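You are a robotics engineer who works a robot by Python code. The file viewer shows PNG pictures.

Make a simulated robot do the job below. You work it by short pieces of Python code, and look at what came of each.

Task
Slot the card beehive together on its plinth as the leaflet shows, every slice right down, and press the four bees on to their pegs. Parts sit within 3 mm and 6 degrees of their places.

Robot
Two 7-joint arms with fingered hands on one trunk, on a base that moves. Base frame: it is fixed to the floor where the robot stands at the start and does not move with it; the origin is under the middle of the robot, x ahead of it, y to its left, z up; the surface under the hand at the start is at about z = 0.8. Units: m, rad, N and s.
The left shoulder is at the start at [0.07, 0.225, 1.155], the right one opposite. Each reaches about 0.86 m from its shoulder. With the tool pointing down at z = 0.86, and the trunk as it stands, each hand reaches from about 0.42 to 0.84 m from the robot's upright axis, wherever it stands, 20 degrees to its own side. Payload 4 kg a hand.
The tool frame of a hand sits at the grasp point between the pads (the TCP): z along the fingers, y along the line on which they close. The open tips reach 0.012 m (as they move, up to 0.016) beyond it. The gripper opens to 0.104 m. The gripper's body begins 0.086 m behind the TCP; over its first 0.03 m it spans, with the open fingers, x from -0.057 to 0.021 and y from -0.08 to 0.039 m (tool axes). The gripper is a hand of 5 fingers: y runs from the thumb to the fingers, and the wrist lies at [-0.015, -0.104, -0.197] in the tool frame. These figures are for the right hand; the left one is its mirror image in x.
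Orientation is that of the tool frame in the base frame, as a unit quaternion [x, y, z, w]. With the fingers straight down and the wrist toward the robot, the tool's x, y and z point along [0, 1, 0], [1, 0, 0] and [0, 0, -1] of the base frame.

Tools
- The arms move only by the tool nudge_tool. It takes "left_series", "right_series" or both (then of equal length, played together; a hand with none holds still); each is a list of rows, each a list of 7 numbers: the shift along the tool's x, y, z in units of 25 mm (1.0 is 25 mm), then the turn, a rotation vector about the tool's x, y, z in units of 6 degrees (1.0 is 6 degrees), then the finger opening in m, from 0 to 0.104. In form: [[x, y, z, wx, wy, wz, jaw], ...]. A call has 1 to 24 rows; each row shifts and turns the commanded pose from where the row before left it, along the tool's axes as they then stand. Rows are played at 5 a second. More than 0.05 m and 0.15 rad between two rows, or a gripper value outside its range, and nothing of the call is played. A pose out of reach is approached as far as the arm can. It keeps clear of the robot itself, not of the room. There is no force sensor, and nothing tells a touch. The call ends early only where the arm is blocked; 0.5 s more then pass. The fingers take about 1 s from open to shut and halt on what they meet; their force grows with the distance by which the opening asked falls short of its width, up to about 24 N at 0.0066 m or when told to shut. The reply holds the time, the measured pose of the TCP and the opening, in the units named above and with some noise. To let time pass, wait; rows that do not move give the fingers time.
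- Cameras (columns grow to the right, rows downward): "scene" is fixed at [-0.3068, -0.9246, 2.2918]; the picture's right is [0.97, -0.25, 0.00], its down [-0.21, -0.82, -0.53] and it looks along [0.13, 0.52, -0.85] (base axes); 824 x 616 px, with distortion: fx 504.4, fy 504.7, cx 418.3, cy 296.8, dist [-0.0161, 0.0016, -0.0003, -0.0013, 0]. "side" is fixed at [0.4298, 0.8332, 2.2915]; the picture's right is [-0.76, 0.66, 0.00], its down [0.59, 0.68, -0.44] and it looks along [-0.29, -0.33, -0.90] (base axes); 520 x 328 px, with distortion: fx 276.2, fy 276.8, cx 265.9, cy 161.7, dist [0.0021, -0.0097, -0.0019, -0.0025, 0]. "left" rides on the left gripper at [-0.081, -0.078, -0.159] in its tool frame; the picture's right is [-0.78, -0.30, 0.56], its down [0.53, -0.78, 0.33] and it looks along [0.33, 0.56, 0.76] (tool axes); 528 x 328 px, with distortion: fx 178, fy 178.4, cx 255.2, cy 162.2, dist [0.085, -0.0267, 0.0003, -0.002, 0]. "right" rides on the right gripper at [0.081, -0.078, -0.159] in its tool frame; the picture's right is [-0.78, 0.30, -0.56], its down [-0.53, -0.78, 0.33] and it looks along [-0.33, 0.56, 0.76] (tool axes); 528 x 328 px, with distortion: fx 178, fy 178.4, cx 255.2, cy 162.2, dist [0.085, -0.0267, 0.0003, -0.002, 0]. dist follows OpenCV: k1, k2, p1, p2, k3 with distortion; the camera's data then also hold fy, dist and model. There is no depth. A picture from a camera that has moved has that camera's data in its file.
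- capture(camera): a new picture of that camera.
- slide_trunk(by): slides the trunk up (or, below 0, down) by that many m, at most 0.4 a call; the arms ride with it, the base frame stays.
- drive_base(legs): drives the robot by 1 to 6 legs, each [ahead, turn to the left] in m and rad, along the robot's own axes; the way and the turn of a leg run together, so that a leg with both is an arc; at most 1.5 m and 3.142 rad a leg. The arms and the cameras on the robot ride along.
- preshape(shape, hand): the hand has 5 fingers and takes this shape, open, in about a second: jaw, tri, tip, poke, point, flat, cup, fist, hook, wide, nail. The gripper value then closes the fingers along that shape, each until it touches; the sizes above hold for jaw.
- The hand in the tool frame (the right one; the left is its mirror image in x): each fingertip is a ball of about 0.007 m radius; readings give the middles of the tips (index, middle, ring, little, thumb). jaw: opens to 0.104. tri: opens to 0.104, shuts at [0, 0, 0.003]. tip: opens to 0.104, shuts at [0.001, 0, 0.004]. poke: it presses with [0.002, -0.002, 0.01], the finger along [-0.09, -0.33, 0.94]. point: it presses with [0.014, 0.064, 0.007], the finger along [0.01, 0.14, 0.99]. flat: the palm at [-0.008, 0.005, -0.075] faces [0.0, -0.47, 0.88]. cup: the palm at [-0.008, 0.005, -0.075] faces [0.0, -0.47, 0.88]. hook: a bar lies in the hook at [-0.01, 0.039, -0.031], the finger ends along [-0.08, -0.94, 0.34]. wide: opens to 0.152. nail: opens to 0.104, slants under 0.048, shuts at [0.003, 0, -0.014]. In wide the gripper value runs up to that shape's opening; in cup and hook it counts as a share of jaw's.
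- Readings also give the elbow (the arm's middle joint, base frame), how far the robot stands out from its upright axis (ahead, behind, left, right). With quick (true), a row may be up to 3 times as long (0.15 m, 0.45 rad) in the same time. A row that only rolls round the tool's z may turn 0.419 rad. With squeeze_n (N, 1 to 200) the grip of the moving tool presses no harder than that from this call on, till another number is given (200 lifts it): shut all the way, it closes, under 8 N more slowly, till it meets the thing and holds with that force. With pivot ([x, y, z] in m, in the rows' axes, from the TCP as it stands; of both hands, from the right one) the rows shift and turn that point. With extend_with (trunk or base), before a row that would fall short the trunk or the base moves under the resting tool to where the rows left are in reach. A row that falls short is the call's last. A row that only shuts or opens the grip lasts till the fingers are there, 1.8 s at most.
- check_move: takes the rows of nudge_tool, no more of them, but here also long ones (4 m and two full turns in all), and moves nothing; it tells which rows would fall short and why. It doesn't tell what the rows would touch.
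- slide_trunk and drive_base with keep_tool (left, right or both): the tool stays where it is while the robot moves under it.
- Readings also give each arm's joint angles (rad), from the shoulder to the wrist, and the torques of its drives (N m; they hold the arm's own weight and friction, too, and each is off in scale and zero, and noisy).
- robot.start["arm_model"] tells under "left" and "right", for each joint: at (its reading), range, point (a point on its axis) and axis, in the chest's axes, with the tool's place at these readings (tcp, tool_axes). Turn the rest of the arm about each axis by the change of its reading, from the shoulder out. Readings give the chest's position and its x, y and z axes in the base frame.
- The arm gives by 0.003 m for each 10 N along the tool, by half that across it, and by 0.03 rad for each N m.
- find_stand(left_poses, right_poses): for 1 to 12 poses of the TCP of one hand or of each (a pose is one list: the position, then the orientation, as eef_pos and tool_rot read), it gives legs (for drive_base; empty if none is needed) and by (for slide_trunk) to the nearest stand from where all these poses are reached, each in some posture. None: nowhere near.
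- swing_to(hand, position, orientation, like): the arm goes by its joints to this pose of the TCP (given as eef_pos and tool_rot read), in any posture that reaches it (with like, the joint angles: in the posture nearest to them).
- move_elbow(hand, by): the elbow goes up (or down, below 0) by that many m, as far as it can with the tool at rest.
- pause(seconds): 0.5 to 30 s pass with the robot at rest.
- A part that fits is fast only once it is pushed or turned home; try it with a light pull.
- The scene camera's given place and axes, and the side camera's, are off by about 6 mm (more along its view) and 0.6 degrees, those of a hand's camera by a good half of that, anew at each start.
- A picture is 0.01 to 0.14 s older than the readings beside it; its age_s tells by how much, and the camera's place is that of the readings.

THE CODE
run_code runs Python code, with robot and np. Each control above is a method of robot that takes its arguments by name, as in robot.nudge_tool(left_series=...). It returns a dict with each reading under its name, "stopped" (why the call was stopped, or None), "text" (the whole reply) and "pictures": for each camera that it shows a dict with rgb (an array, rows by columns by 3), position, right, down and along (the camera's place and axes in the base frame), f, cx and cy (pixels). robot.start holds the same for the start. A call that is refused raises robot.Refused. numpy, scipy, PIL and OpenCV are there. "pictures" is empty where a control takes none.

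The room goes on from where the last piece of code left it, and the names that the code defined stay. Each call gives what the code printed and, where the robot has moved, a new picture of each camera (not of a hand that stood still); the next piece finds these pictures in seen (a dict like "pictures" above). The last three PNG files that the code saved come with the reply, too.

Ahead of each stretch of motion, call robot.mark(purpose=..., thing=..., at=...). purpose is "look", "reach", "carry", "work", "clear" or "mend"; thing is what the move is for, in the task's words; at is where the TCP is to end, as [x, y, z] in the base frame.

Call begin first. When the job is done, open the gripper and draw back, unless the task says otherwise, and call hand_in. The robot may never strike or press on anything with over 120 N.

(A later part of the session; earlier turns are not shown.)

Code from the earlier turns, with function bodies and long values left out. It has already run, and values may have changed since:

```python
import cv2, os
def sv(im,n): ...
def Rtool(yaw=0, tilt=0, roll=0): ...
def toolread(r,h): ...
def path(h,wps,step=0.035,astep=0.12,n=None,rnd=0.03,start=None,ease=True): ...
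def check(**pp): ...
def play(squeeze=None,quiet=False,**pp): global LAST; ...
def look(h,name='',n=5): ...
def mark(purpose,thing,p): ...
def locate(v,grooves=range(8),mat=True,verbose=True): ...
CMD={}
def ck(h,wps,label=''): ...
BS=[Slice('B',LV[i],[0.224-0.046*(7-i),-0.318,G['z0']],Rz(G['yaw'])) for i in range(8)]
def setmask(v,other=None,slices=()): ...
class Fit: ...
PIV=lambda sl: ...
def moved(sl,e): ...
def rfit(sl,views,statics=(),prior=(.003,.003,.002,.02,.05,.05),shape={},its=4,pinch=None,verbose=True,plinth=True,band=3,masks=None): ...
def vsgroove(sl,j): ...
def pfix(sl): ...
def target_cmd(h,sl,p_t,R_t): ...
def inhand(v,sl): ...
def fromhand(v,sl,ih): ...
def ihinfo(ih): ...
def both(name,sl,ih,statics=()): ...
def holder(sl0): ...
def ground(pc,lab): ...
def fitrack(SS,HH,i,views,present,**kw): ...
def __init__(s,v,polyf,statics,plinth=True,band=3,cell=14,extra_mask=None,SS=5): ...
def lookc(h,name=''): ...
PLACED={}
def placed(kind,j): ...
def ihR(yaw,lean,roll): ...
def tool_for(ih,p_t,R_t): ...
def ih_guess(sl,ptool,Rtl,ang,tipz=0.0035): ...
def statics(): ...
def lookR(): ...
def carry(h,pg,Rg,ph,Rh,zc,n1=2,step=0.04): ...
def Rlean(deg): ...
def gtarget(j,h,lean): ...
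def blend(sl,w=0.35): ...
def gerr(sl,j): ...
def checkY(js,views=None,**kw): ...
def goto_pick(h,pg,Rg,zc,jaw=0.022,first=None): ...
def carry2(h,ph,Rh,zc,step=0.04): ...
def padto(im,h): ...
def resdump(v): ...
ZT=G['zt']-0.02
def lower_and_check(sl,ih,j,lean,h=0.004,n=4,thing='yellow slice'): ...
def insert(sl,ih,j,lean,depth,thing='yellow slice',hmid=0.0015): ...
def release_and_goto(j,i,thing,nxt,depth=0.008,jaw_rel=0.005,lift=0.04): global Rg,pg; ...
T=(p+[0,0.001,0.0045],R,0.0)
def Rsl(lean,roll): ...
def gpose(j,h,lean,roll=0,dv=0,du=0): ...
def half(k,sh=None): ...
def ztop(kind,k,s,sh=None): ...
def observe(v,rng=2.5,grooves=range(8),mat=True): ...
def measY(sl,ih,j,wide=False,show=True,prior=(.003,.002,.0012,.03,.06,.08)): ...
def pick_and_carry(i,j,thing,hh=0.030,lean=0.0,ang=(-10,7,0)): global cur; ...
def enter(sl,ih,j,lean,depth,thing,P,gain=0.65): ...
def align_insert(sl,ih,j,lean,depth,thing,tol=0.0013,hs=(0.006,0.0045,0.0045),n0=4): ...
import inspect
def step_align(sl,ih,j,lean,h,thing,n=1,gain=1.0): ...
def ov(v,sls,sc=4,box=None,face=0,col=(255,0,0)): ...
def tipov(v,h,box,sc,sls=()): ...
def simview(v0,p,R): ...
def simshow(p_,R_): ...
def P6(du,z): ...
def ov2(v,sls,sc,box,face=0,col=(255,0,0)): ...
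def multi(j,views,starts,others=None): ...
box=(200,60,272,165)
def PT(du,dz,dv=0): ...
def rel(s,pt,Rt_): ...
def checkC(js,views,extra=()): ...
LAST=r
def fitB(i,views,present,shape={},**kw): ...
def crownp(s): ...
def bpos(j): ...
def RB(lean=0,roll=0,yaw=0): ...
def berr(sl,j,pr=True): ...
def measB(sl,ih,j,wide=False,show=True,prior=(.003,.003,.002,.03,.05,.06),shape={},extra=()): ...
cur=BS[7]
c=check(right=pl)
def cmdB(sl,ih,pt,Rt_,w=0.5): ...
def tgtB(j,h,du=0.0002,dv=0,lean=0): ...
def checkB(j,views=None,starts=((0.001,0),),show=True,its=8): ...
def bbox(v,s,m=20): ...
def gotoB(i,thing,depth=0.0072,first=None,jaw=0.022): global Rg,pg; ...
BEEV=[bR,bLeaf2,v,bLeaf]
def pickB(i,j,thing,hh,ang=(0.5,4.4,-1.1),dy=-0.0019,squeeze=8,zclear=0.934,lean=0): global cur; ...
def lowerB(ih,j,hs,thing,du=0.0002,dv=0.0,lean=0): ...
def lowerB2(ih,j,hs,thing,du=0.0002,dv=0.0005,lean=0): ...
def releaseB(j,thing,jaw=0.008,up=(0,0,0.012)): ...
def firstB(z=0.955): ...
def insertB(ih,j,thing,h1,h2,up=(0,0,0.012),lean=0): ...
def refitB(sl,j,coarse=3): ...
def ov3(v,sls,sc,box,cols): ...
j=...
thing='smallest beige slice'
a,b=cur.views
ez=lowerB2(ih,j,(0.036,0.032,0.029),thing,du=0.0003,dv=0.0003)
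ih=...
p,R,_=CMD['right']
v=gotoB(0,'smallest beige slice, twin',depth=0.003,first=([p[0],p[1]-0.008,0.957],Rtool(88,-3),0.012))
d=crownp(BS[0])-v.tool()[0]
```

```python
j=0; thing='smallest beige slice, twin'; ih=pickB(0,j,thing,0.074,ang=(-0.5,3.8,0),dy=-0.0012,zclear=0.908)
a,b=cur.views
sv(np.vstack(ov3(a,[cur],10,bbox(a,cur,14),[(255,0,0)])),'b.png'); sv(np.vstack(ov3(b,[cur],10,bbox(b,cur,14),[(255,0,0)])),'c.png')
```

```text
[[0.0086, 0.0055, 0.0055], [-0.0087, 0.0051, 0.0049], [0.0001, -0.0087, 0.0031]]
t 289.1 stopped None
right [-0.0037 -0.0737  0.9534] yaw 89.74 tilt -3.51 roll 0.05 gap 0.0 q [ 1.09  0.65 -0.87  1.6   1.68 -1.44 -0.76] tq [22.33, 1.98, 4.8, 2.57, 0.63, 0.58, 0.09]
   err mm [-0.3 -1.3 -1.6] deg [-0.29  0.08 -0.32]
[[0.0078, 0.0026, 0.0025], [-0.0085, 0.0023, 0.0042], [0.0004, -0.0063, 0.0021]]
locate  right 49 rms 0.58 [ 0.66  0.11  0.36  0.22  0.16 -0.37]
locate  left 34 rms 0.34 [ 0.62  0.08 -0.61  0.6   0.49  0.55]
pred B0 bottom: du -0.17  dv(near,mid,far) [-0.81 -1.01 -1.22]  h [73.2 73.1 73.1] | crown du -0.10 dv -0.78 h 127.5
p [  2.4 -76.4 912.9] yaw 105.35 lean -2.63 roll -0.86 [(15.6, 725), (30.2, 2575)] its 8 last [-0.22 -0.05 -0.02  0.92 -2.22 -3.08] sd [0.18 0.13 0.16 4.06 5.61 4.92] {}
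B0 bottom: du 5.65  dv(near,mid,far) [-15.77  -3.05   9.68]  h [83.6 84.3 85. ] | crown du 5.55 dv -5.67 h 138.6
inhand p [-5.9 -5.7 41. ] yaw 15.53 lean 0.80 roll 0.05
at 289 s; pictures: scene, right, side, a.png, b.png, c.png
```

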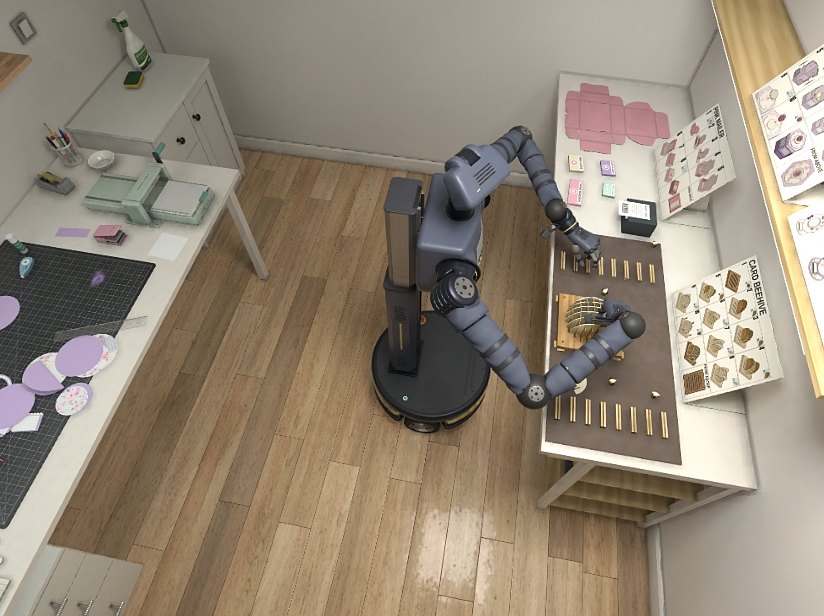

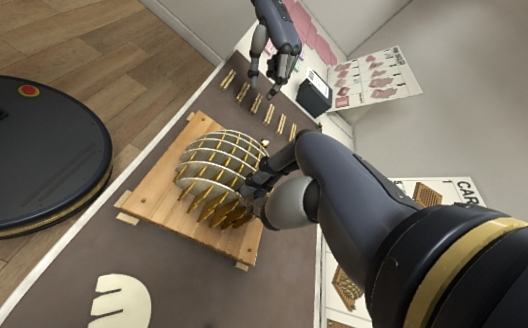

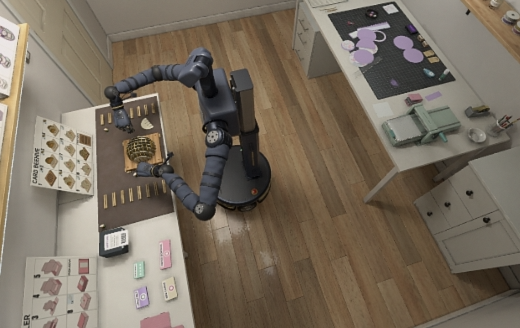

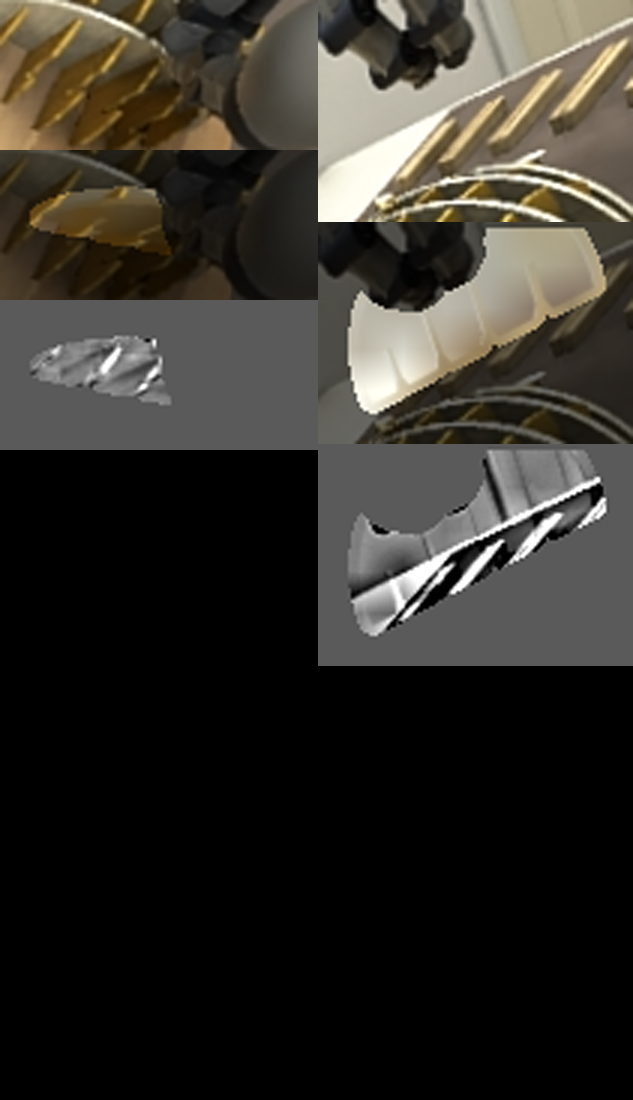

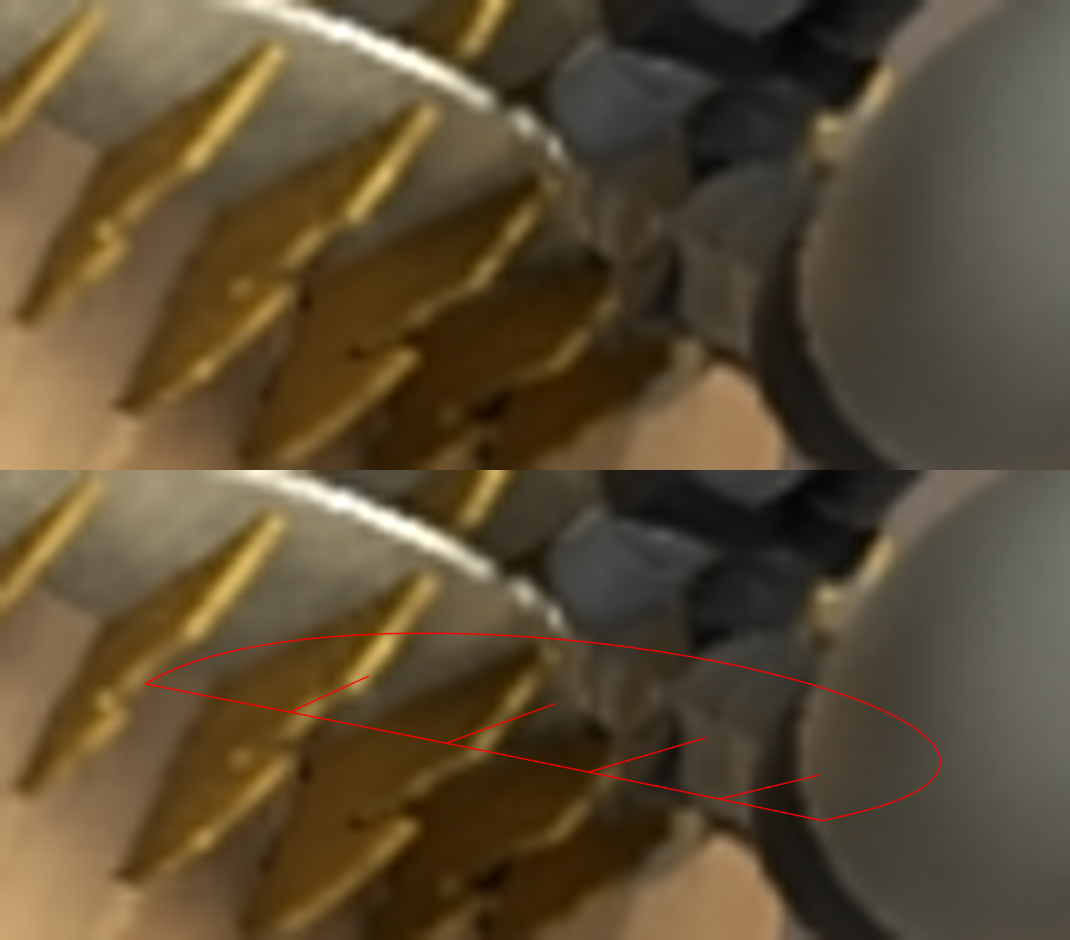

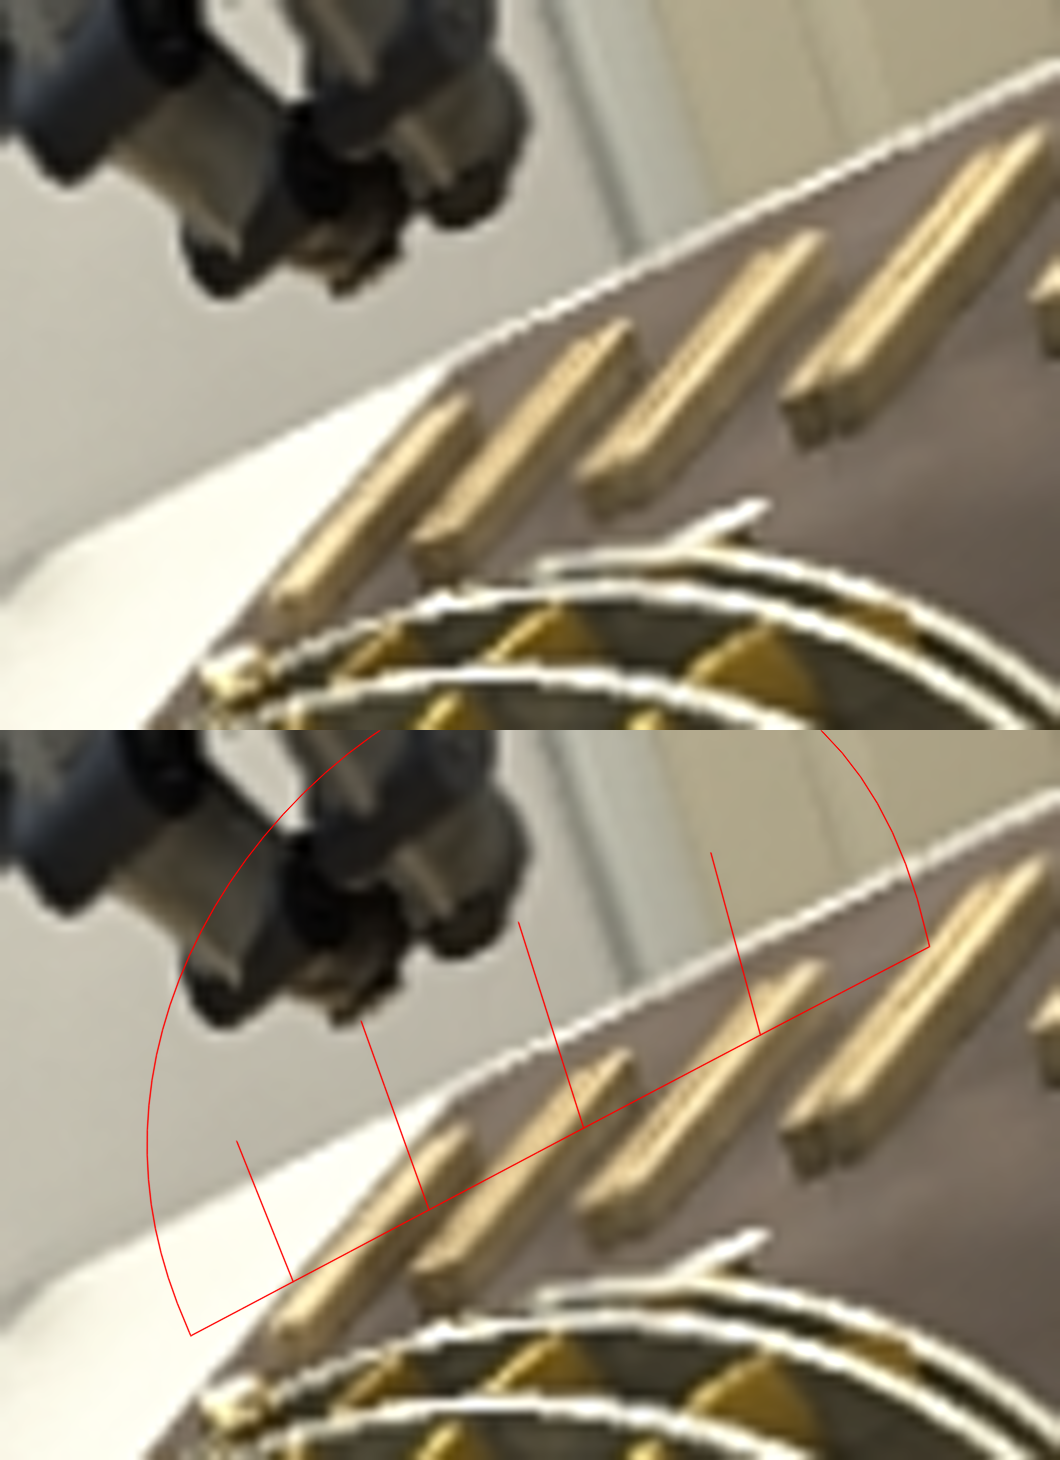

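```python
aD=cur.views[0]
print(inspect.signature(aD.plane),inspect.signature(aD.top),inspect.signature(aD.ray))
sv(ov(aD,[],9,box=(60,230,200,328))[0],'a.png')
def topview(v,u0,u1,v0,v1,z,res=0.0003):
    U,V=np.meshgrid(np.arange(u1,u0,-res),np.arange(v1,v0,-res),indexing='ij'); Q=np.c_[U.ravel(),V.ravel(),np.full(U.size,z)]
    P=v.P(Q).astype(np.float32); im=cv2.remap(v.rgb,P[:,0].reshape(U.shape),P[:,1].reshape(U.shape),cv2.INTER_CUBIC)
    im=im.copy()
    for u in np.arange(np.ceil(u0/0.02)*0.02,u1,0.02):
        y=int((u1-u)/res); cv2.line(im,(0,y),(12,y),(255,0,0),1); cv2.putText(im,'%.0f'%(u*1e3),(14,y+4),0,0.4,(255,0,0),1)
    for w in np.arange(np.ceil(v0/0.02)*0.02,v1,0.02):
        x=int((v1-w)/res); cv2.line(im,(x,0),(x,12),(255,0,0),1); cv2.putText(im,'%.0f'%(w*1e3),(x-12,24),0,0.4,(255,0,0),1)
    return im
sv(np.hstack([topview(aD,-0.18,0.04,-0.30,-0.09,ZT+0.0024),topview(BEEV[-1],-0.18,0.04,-0.30,-0.09,ZT)]),'b.png')
sc=seen['side']['rgb']; s2=seen['scene']['rgb']
sv(np.hstack([cv2.resize(sc[100:160,120:180],None,fx=12,fy=12,interpolation=cv2.INTER_CUBIC),cv2.resize(s2[350:422,540:612],None,fx=10,fy=10,interpolation=cv2.INTER_CUBIC)]),'c.png')
```

```text
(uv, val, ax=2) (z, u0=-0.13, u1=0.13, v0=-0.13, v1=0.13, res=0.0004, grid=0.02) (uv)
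at 289 s; pictures: a.png, b.png, c.png
```

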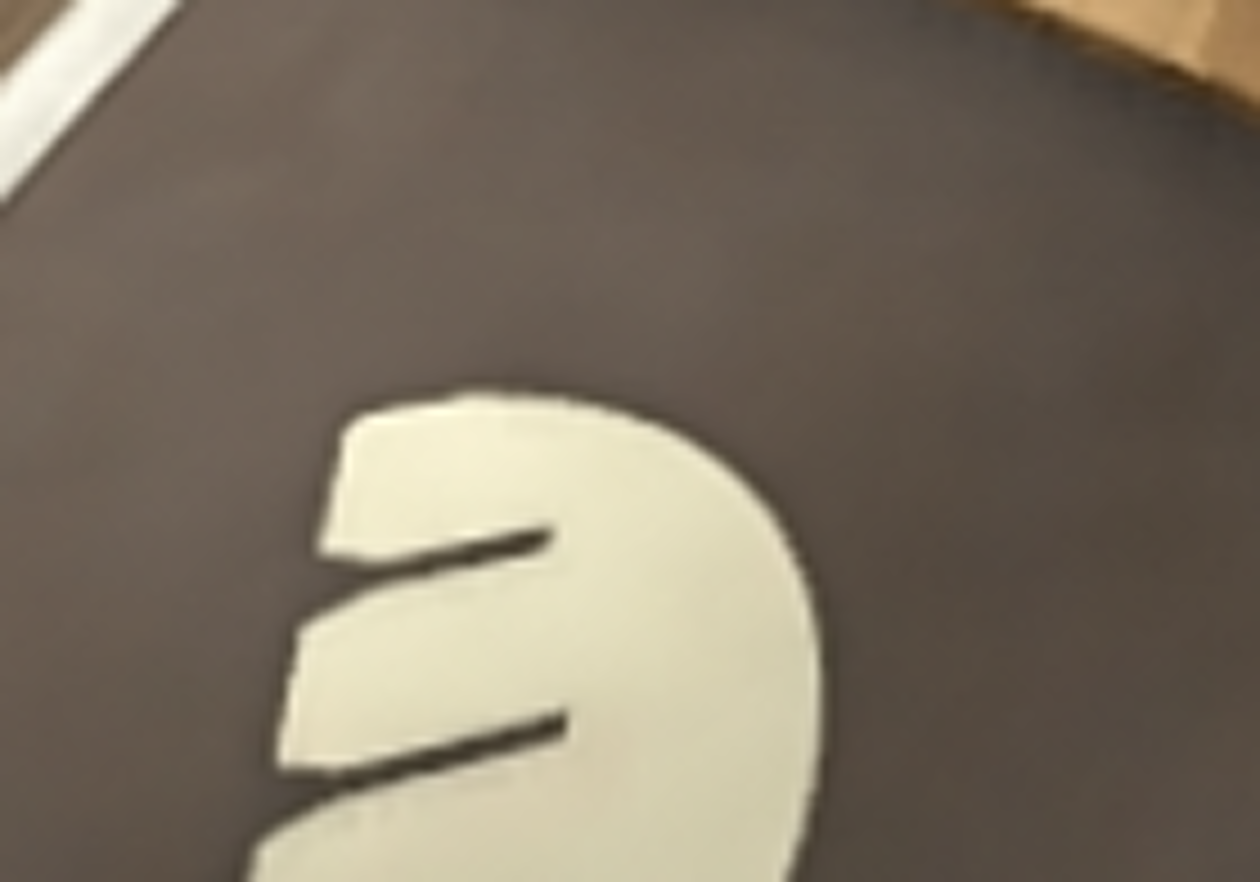

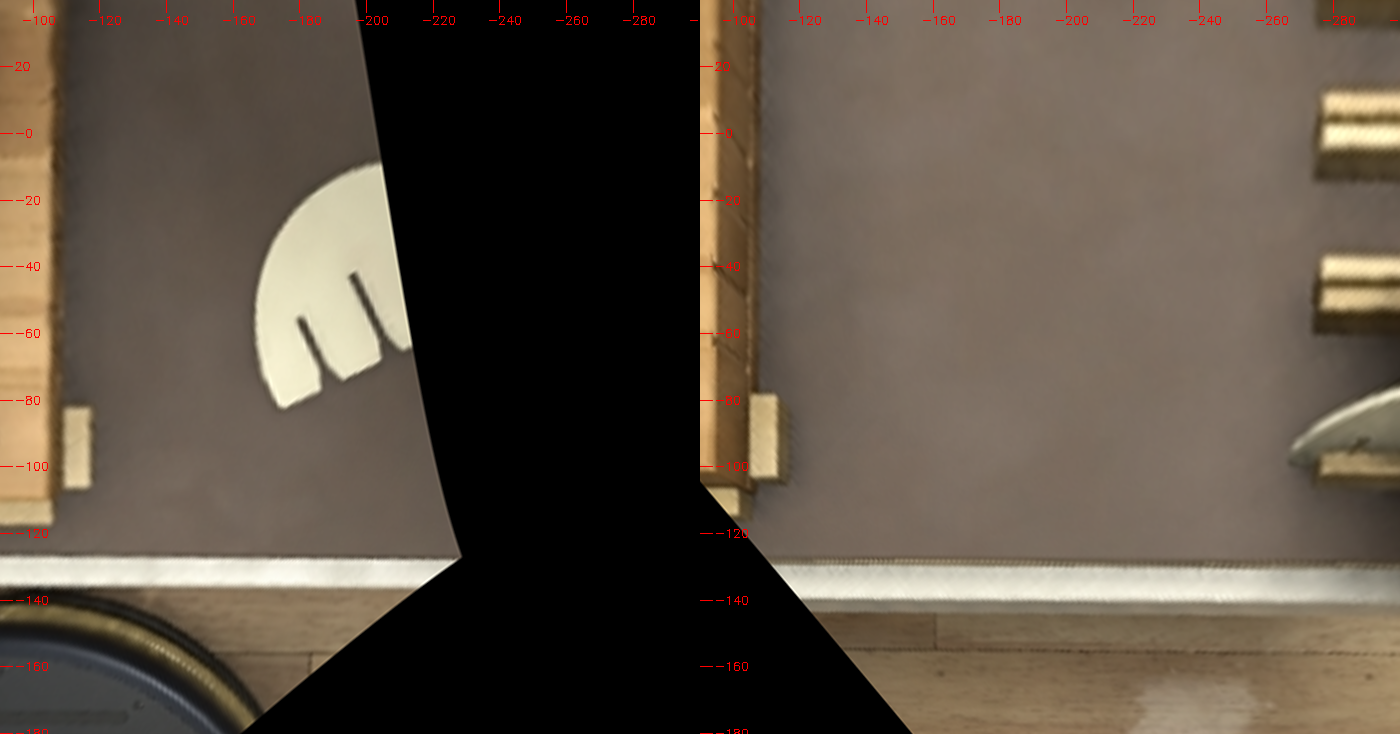

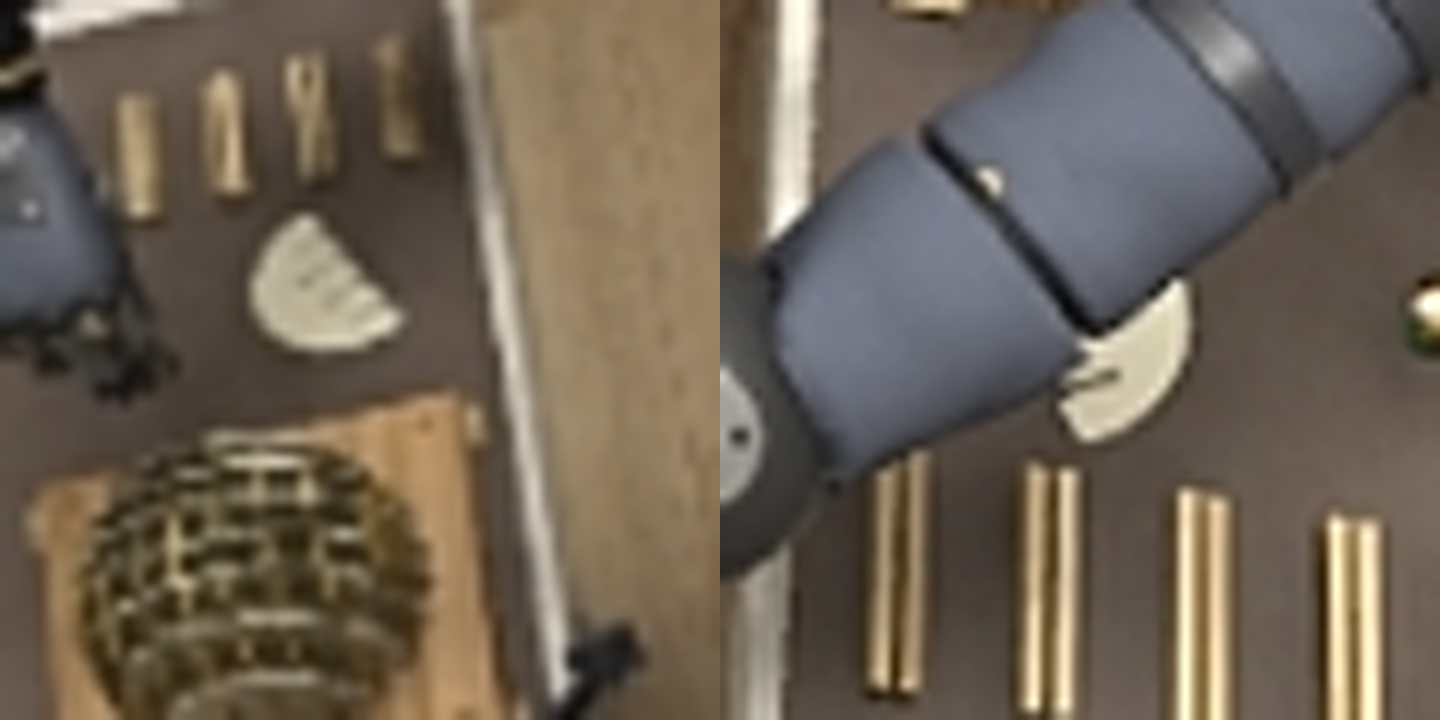

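```python
print(CMD['right'][0])
for j_,m in enumerate(robot.start['arm_model']['right']['joints'] if 'joints' in robot.start['arm_model']['right'] else []): print(j_,m['range'])
print(list(robot.start['arm_model']['right'].keys()))
A=np.array([-0.048,-0.209,0.822]); Bp=np.array([-0.112,-0.20,0.822]); up=np.array([0,0,0.06])
for y0,y1 in((-64,90),(-44,110),(-30,124),(-64,60)):
    ck('right',[(np.array([-0.02,-0.15,0.95]),Rtool(40)),(A+up,Rtool(y0)),(A,Rtool(y0)),(A+[-0.02,0,0],Rtool((y0+y1)/2)),(Bp,Rtool(y1))],'slide %d %d'%(y0,y1))
E=np.array([-0.152,-0.20,0.809])
for yaw in(-30,0,30,45):
  for tau in(60,75):
    ck('right',[(np.array([-0.05,-0.18,0.95]),Rtool(60)),(np.array([-0.13,-0.20,0.90]),Rtool(yaw,-25)),(E+[-0.04,0,0.01],Rtool(yaw,-tau)),(E,Rtool(yaw,-tau))],'edge yaw %d tau %d'%(yaw,tau))
```

```text
[-0.0033 -0.0724  0.955 ]
['at', 'range', 'point', 'axis', 'slides', 'tcp', 'tool_axes']
slide -64 90 | every row is in reach
slide -44 110 | every row is in reach
slide -30 124 | every row is in reach
slide -64 60 | every row is in reach
edge yaw -30 tau 60 | right hand would fall short: row 2, 3, 4 (row 2: joint 4 at its end (1 is at the shoulder); short by 0.045 m and 0.75 rad; another posture of the arm reaches the last pose; with extend_with the robot looks for a place from which the rows are in reach)
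edge yaw -30 tau 75 | right hand would fall short: row 2, 3, 4 (row 2: joint 4 at its end (1 is at the shoulder); short by 0.045 m and 0.75 rad; another posture of the arm reaches the last pose; with extend_with the robot looks for a place from which the rows are in reach)
edge yaw 0 tau 60 | right hand would fall short: row 2, 3, 4 (row 2: joint 4 at its end (1 is at the shoulder); short by 0.032 m and 0.367 rad; another posture of the arm reaches the last pose; with extend_with the robot looks for a place from which the rows are in reach)
edge yaw 0 tau 75 | right hand would fall short: row 2, 3, 4 (row 2: joint 4 at its end (1 is at the shoulder); short by 0.032 m and 0.367 rad; another posture of the arm reaches the last pose; with extend_with the robot looks for a place from which the rows are in reach)
edge yaw 30 tau 60 | every row is in reach
edge yaw 30 tau 75 | every row is in reach
edge yaw 45 tau 60 | every row is in reach
edge yaw 45 tau 75 | every row is in reach
at 289 s; pictures: scene, side
```

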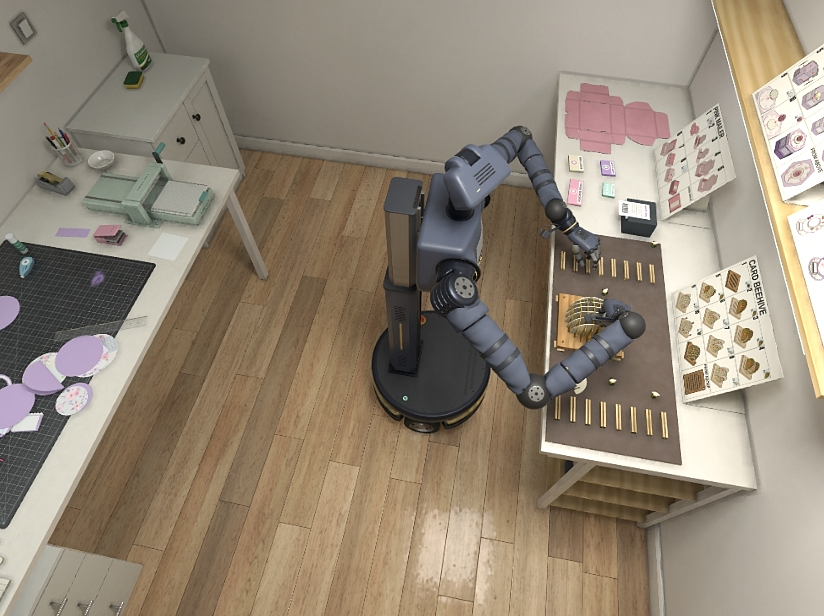

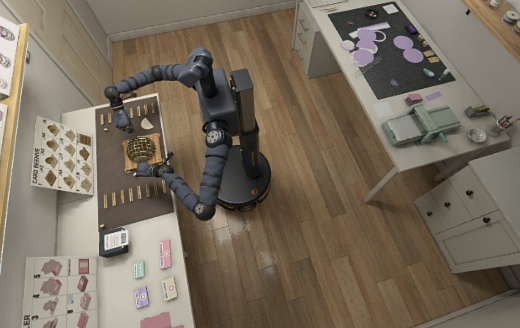

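```python
from scipy.optimize import least_squares
from scipy.ndimage import map_coordinates
def Rflat(phi):  # slice lying flat, crown toward yaw phi (deg); local x (normal) up
    c=np.array([np.cos(np.radians(phi)),np.sin(np.radians(phi)),0]); x=np.array([0,0,1.]); return np.c_[x,np.cross(c,x),c]
def edgepts(v,P,N,rng=0.004,sign=-1,step=0.0002,minc=15):
    # search along table-plane normals N for the strongest brightness step; returns pixel positions
    g=v.rgb.astype(float).mean(2); out=[]; idx=[]
    ts=np.arange(-rng,rng+1e-9,step)
    for i,(p,n) in enumerate(zip(P,N)):
        uv=v.P(p+ts[:,None]*n)
        if (uv<2).any() or (uv[:,0]>525).any() or (uv[:,1]>325).any(): continue
        if v.hmask[uv[:,1].round().astype(int),uv[:,0].round().astype(int)].any(): continue
        s=map_coordinates(g,[uv[:,1],uv[:,0]],order=3); d=sign*np.gradient(s); k=d.argmax()
        if k<3 or k>len(ts)-4 or sign*(s[min(k+8,len(s)-1)]-s[max(k-8,0)])<minc: continue
        w=np.clip(d-0.5*d[k],0,None); w[np.abs(np.arange(len(d))-k)>8]=0
        t=(w*ts).sum()/w.sum(); out.append(p+t*n); idx.append(i)
    return np.array(out),np.array(idx)
def outline2():
    L=half(3); th=np.linspace(0.28,np.pi-0.28,60); y=L*np.cos(th); z=ztop('B',3,y); t=np.gradient(np.c_[y,z],axis=0); t/=np.linalg.norm(t,axis=1)[:,None]
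    P=[np.c_[y,z]]; N=[np.c_[t[:,1],-t[:,0]]]
    yb=np.array([s*q for s in(-1,1) for q in(0,3,16.5,20,23.5,36.5,39)])*1e-3; P.append(np.c_[yb,0*yb]); N.append(np.tile([0,-1.],(len(yb),1)))
    return np.vstack(P),np.vstack(N)
def fitflat(views,O,phi,z=ZT+0.002,rngs=(0.006,0.003,0.002)):
    Q,Nn=outline2(); x=np.array([O[0],O[1],phi])
    def pose(x): R=Rflat(x[2]); return np.r_[x[:2],z]+Q@R[:,1:].T,Nn@R[:,1:].T
    for rg in rngs:
        P,N=pose(x); obs=[edgepts(v,P,N,rg) for v in views]; obs=[o for o in obs if len(o[1])]
        def f(x):
            P,N=pose(x); return np.concatenate([((E-P[i])*N[i]).sum(1) for E,i in obs])*1e3
        s=least_squares(f,x,loss='soft_l1',f_scale=0.4,x_scale=[1e-3,1e-3,1]); x=s.x
    print('flat: base centre',np.round(x[:2]*1e3,1),'crown dir %.1f'%x[2],'n',len(s.fun),'rms %.2f'%np.sqrt((s.fun**2).mean())); return x
xf=fitflat([aD],(-0.0623,-0.2154),26)
# centroid
yy,zz=np.meshgrid(np.linspace(-.047,.047,471),np.linspace(0,.055,276)); ins=(np.abs(yy)<half(3)-1e-5); ins&=zz<np.nan_to_num(ztop('B',3,np.clip(yy,-half(3)+1e-6,half(3)-1e-6)))
print('centroid solid',zz[ins].mean())
for yc in(-.03,-.01,.01,.03): ins&=~((np.abs(yy-yc)<np.maximum(0.0016,0.0035-zz*0.38))&(zz<float(ztop('B',3,yc))/2+0.001))
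print('centroid slotted',zz[ins].mean(),'height',float(ztop('B',3,0)))
vs=np.linspace(-0.26,-0.13,14)
for nm,v in(('aD',aD),('rack0',BEEV[-1]),('B1',BS[2].views[0]),('B2',BS[4].views[0]),('rack1',BEEV[-2])):
    o=[]
    for u0,sg in((-0.1275,1),(-0.139,-1)):
        P=np.c_[np.full(14,u0),vs,np.full(14,ZT)]; E,i=edgepts(v,P,np.tile([-1.,0,0],(14,1)),0.006,sg,minc=10)
        o.append((np.round(np.polyfit(E[:,1]+0.197,E[:,0],1)*1e3,1).tolist(),len(i)) if len(i)>3 else None)
    print(nm,np.round(v.cam()[0],3),o)
```

```text
flat: base centre [ -61.4 -216.5] crown dir 27.1 n 41 rms 0.26
centroid solid 0.023353615844341726
centroid slotted 0.024488072364449057 height 0.054346491137555006
aD [-0.084 -0.161  1.109] [([6.8, -128.0], 9), ([5.3, -136.4], 8)]
rack0 [-0.178 -0.232  1.02 ] [([8.2, -129.9], 14), ([7.7, -139.9], 14)]
B1 [-0.089 -0.129  1.099] [([6.0, -127.9], 7), ([1.9, -136.3], 6)]
B2 [-0.08  -0.123  1.111] [([4.4, -127.8], 5), ([3.4, -136.1], 4)]
rack1 [-0.132 -0.234  1.018] [([7.9, -128.9], 11), ([6.8, -138.4], 10)]
at 289 s; pictures: none, as the robot has not moved
```

```python
thing='smallest beige slice, twin'
cdir=lambda ph: np.array([np.cos(np.radians(ph)),np.sin(np.radians(ph)),0])
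gc=np.r_[xf[:2],0]+0.013*cdir(xf[2]); y0=xf[2]-90
pl=path('right',[([-0.02,-0.14,0.945],Rtool(30),0.03),([-0.04,-0.195,0.905],Rtool(-30),0.055),([gc[0],gc[1],0.862],Rtool(y0),0.063),([gc[0],gc[1],0.829],Rtool(y0),0.063)],step=0.035,astep=0.145,rnd=0.012)
print(len(pl)); c=check(right=pl)
if len(pl)<=24 and 'every row is in reach' in c['text']:
    mark('mend',thing,pl[-1][0]); r=play(right=pl,squeeze=5); print(r['right_fingertips'])
    v=lookc('right'); setmask(v,slices=statics()); locate(v); x1=fitflat([v],xf[:2],xf[2]); vS=v
    print(v.tool()[0])
```

```text
25
Traceback (most recent call last):
  File "code139", line 5, in <module>
    print(len(pl)); c=check(right=pl)
                      ~~~~~^^^^^^^^^^
Refused: the rows must be a list of 1 to 24 entries
at 289 s; pictures: none, as the robot has not moved
```

```python
pl=path('right',[([-0.02,-0.14,0.945],Rtool(30),0.03),([-0.04,-0.195,0.90],Rtool(-32),0.055),([gc[0],gc[1],0.852],Rtool(y0),0.063),([gc[0],gc[1],0.829],Rtool(y0),0.063)],step=0.04,astep=0.148,rnd=0.012,ease=False)
print(len(pl)); c=check(right=pl)
if 'every row is in reach' in c['text']:
    mark('mend',thing,pl[-1][0]); r=play(right=pl,squeeze=5); print(r['right_fingertips'])
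    v=lookc('right'); setmask(v,slices=statics()); locate(v); x1=fitflat([v],xf[:2],xf[2]); vS=v
    print(v.tool()[0])
```

```text
19
every row is in reach
right fingertips at the last pose, as now bent (base frame): [[0.349, -0.425, 0.825], [0.333, -0.426, 0.824], [0.315, -0.42, 0.894], [0.303, -0.421, 0.899], [0.34, -0.418, 0.826]]
t 293.4 stopped None
right [-0.0508 -0.2108  0.8276] yaw -62.68 tilt -0.24 roll 0.22 gap 0.0618 q [ 1.06  0.78 -1.38  2.    0.65 -1.96  2.18] tq [18.3, 1.96, 4.44, 2.11, -0.66, -0.39, 0.05]
   err mm [-0.9 -0.2 -1.4] deg [-0.11 -0.31  0.18]
[[0.0083, 0.0382, 0.0048], [-0.0074, 0.0386, 0.0048], [-0.0248, -0.0075, -0.0549], [-0.0364, -0.0079, -0.0623], [-0.0003, -0.0393, 0.0032]]
locate  right 21 rms 0.68 [-0.    1.09 -0.2   0.18  0.14  1.58]
flat: base centre [ -62.7 -214.7] crown dir 24.6 n 65 rms 0.35
[-0.0502 -0.2095  0.8283]
at 293 s; pictures: scene, right, side
```

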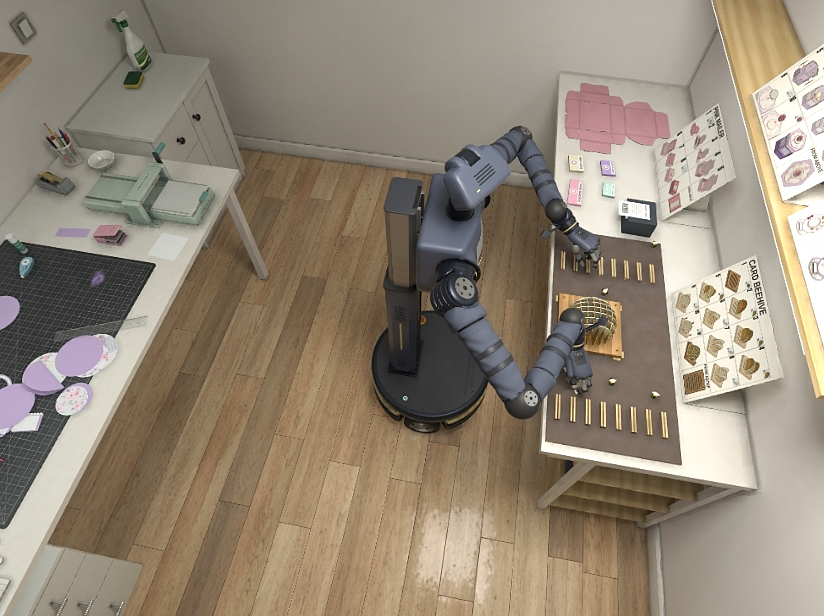

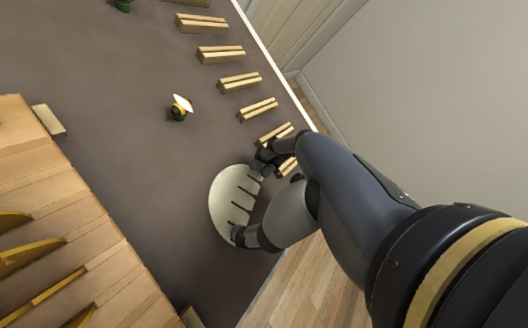

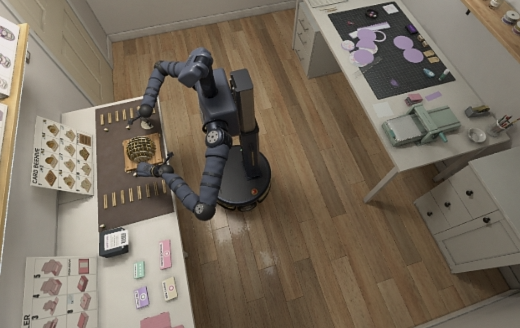

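```python
import inspect
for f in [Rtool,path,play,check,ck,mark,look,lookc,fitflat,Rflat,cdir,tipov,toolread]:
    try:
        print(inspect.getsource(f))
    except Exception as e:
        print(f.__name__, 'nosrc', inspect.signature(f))
print(CMD)
print(x1)
vR=look('right'); vL=look('left')
```

```text
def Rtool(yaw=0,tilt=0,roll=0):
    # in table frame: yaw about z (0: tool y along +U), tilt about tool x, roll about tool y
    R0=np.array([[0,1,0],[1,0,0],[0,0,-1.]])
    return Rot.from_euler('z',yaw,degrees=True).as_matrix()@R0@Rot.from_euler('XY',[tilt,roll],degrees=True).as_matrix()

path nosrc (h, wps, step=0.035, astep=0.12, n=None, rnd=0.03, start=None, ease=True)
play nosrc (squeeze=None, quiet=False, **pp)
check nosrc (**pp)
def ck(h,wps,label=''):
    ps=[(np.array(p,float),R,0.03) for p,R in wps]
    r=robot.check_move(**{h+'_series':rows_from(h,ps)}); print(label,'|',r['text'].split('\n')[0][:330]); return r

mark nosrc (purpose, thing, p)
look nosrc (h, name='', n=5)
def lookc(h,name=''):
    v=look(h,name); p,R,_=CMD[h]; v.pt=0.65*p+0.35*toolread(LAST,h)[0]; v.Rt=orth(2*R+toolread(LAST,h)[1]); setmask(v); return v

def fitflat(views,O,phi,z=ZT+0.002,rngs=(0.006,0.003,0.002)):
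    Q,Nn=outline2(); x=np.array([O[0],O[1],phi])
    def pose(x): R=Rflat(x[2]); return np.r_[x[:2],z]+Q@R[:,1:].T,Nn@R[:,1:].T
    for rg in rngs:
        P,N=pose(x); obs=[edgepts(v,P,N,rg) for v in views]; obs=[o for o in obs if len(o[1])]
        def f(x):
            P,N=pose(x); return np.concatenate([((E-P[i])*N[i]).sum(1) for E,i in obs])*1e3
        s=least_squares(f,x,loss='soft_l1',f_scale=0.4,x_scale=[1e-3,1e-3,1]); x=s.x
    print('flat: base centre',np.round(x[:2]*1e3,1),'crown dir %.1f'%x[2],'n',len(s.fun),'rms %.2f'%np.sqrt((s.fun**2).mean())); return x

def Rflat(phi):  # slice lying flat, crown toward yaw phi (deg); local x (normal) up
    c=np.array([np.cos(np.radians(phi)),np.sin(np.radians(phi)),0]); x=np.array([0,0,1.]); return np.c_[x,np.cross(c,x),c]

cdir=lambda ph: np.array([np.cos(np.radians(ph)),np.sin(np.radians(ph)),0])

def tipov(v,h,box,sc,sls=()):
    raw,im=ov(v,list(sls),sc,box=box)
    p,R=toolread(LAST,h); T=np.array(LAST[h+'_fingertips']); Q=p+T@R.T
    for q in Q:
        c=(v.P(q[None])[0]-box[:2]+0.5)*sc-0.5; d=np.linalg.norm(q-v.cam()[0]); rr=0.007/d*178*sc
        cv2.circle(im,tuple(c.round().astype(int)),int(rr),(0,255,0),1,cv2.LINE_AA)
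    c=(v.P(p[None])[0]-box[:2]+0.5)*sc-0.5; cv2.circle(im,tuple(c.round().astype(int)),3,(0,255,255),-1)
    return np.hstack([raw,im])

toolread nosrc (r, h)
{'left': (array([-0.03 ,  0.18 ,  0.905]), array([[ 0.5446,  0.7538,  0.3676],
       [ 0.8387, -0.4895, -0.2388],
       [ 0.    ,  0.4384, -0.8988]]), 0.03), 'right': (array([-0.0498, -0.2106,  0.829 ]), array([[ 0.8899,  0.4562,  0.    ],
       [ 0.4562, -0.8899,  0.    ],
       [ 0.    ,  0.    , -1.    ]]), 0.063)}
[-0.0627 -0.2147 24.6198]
at 293 s; pictures: none, as the robot has not moved
```

```python
print(LAST['text'])
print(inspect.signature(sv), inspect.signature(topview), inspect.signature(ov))
from PIL import Image
im=np.hstack([cv2.resize(vR.rgb if hasattr(vR,'rgb') else vR.im,None,fx=1.8,fy=1.8,interpolation=cv2.INTER_CUBIC), cv2.resize(vL.rgb if hasattr(vL,'rgb') else vL.im,None,fx=1.8,fy=1.8,interpolation=cv2.INTER_CUBIC)])
sv(im,'a.png')
print([k for k in vars(vR)])
vS2=look('scene')
sv(cv2.resize(vS2.rgb if hasattr(vS2,'rgb') else vS2.im,None,fx=2,fy=2,interpolation=cv2.INTER_CUBIC),'b.png')
```

```text
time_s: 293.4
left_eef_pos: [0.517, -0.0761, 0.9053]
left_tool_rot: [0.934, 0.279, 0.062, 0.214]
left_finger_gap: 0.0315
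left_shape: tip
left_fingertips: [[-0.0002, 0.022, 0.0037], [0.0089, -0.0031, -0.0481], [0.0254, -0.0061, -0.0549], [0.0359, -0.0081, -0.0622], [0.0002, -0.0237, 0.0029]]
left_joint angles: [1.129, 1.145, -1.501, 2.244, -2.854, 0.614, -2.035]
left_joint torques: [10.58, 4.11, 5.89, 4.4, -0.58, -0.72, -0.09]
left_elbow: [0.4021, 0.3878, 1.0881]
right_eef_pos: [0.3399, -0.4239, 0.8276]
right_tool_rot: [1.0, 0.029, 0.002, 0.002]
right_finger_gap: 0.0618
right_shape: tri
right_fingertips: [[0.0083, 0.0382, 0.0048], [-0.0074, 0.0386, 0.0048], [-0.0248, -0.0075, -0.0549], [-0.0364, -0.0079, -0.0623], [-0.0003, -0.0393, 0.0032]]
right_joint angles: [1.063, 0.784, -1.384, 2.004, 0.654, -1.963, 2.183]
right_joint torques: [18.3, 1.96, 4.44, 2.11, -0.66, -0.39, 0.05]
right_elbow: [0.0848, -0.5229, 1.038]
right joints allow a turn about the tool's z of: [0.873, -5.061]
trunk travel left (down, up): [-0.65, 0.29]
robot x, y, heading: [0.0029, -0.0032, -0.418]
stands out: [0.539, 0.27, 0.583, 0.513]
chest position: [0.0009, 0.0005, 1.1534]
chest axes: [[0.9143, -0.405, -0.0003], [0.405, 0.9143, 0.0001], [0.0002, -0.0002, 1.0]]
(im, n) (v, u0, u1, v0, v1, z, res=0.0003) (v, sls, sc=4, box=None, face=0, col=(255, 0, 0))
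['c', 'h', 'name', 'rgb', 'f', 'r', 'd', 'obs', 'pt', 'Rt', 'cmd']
at 293 s; pictures: a.png, b.png
```

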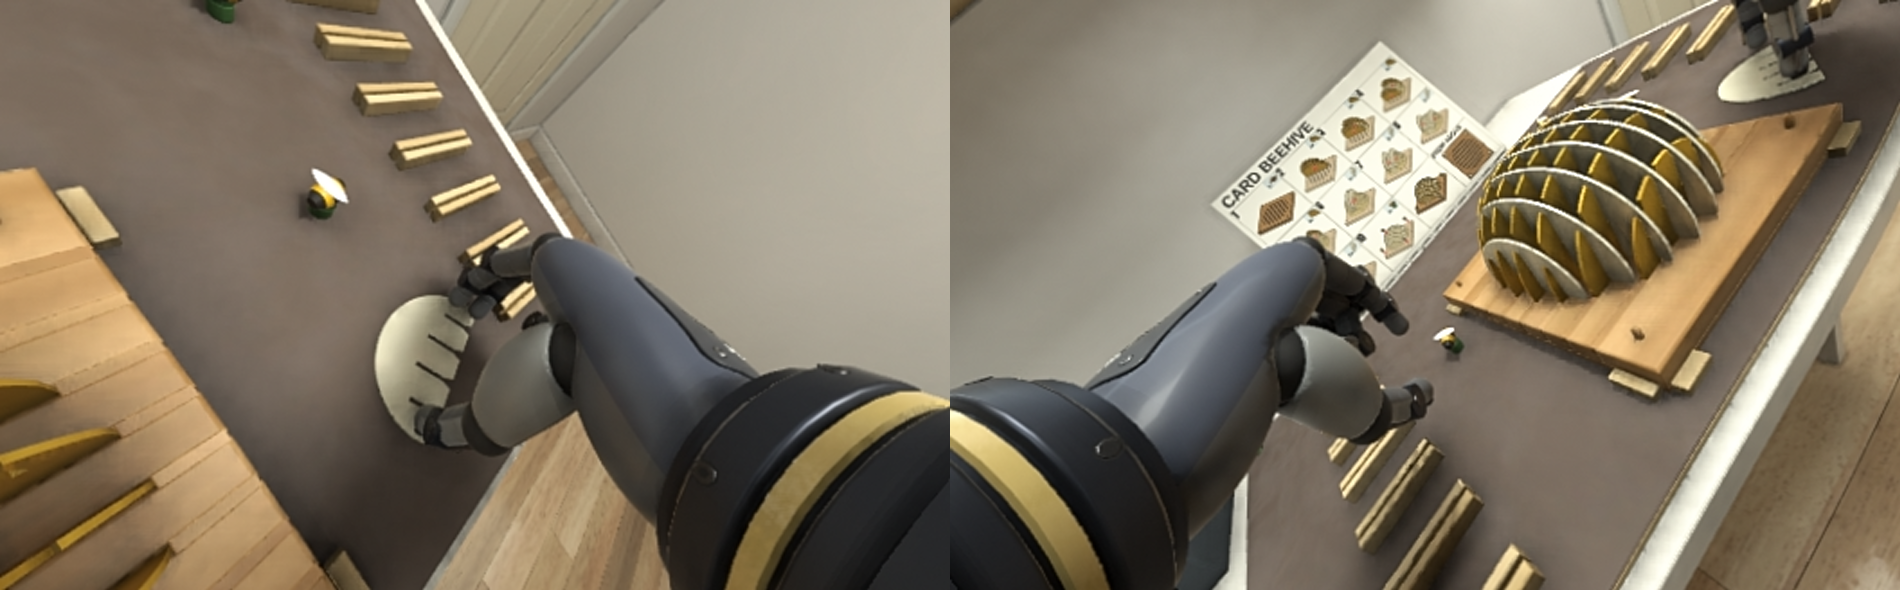

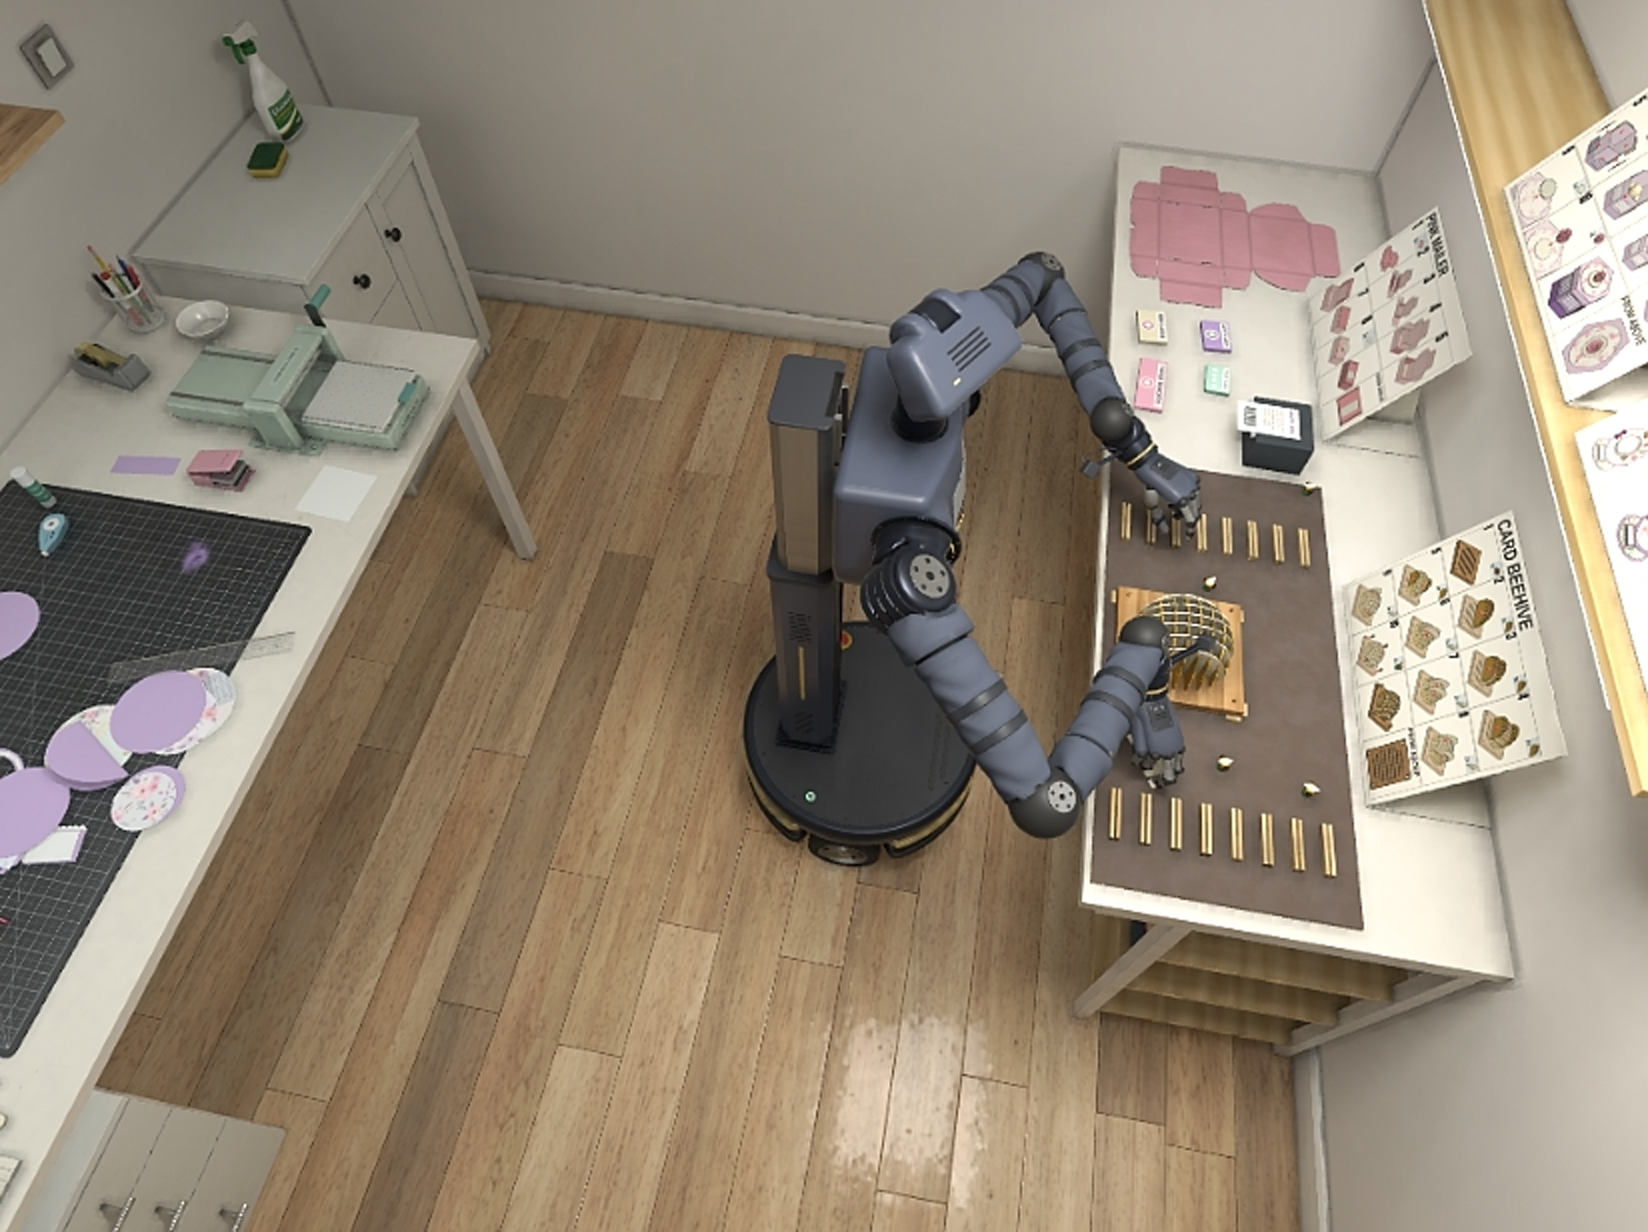

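```python
Q,Nn=outline2()
print(np.round(Q[::4]*1e3,1).tolist())
x1=fitflat([vR,vL],x1[:2],x1[2])
p,R=toolread(LAST,'right'); T=np.array(LAST['right_fingertips']); TT=p+T@R.T
Rf=Rflat(x1[2]); print('tips in slice frame (n, lat, crown)',np.round((TT-np.r_[x1[:2],ZT])@Rf*1e3,1))
print(p, np.round(R,3))
c=vR.P(p[None])[0].astype(int); box=np.array([c[0]-70,c[1]-60,c[0]+70,c[1]+60])
sv(tipov(vR,'right',box,6),'a.png')
```

```text
[[45.0, 18.3], [42.1, 27.1], [37.9, 34.7], [32.5, 41.2], [26.1, 46.5], [18.9, 50.4], [11.2, 53.0], [3.1, 54.2], [-5.1, 54.1], [-13.2, 52.5], [-20.8, 49.6], [-27.8, 45.3], [-33.9, 39.7], [-39.0, 32.9], [-43.0, 25.0], [0.0, 0.0], [-23.5, -0.0], [3.0, 0.0], [36.5, 0.0]]
Traceback (most recent call last):
  File "code143", line 3, in <module>
    x1=fitflat([vR,vL],x1[:2],x1[2])
  File "code138", line 27, in fitflat
    P,N=pose(x); obs=[edgepts(v,P,N,rg) for v in views]; obs=[o for o in obs if len(o[1])]
                      ~~~~~~~^^^^^^^^^^
  File "code138", line 12, in edgepts
    if v.hmask[uv[:,1].round().astype(int),uv[:,0].round().astype(int)].any(): continue
       ^^^^^^^
AttributeError: 'View' object has no attribute 'hmask'
at 293 s; pictures: none, as the robot has not moved
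```

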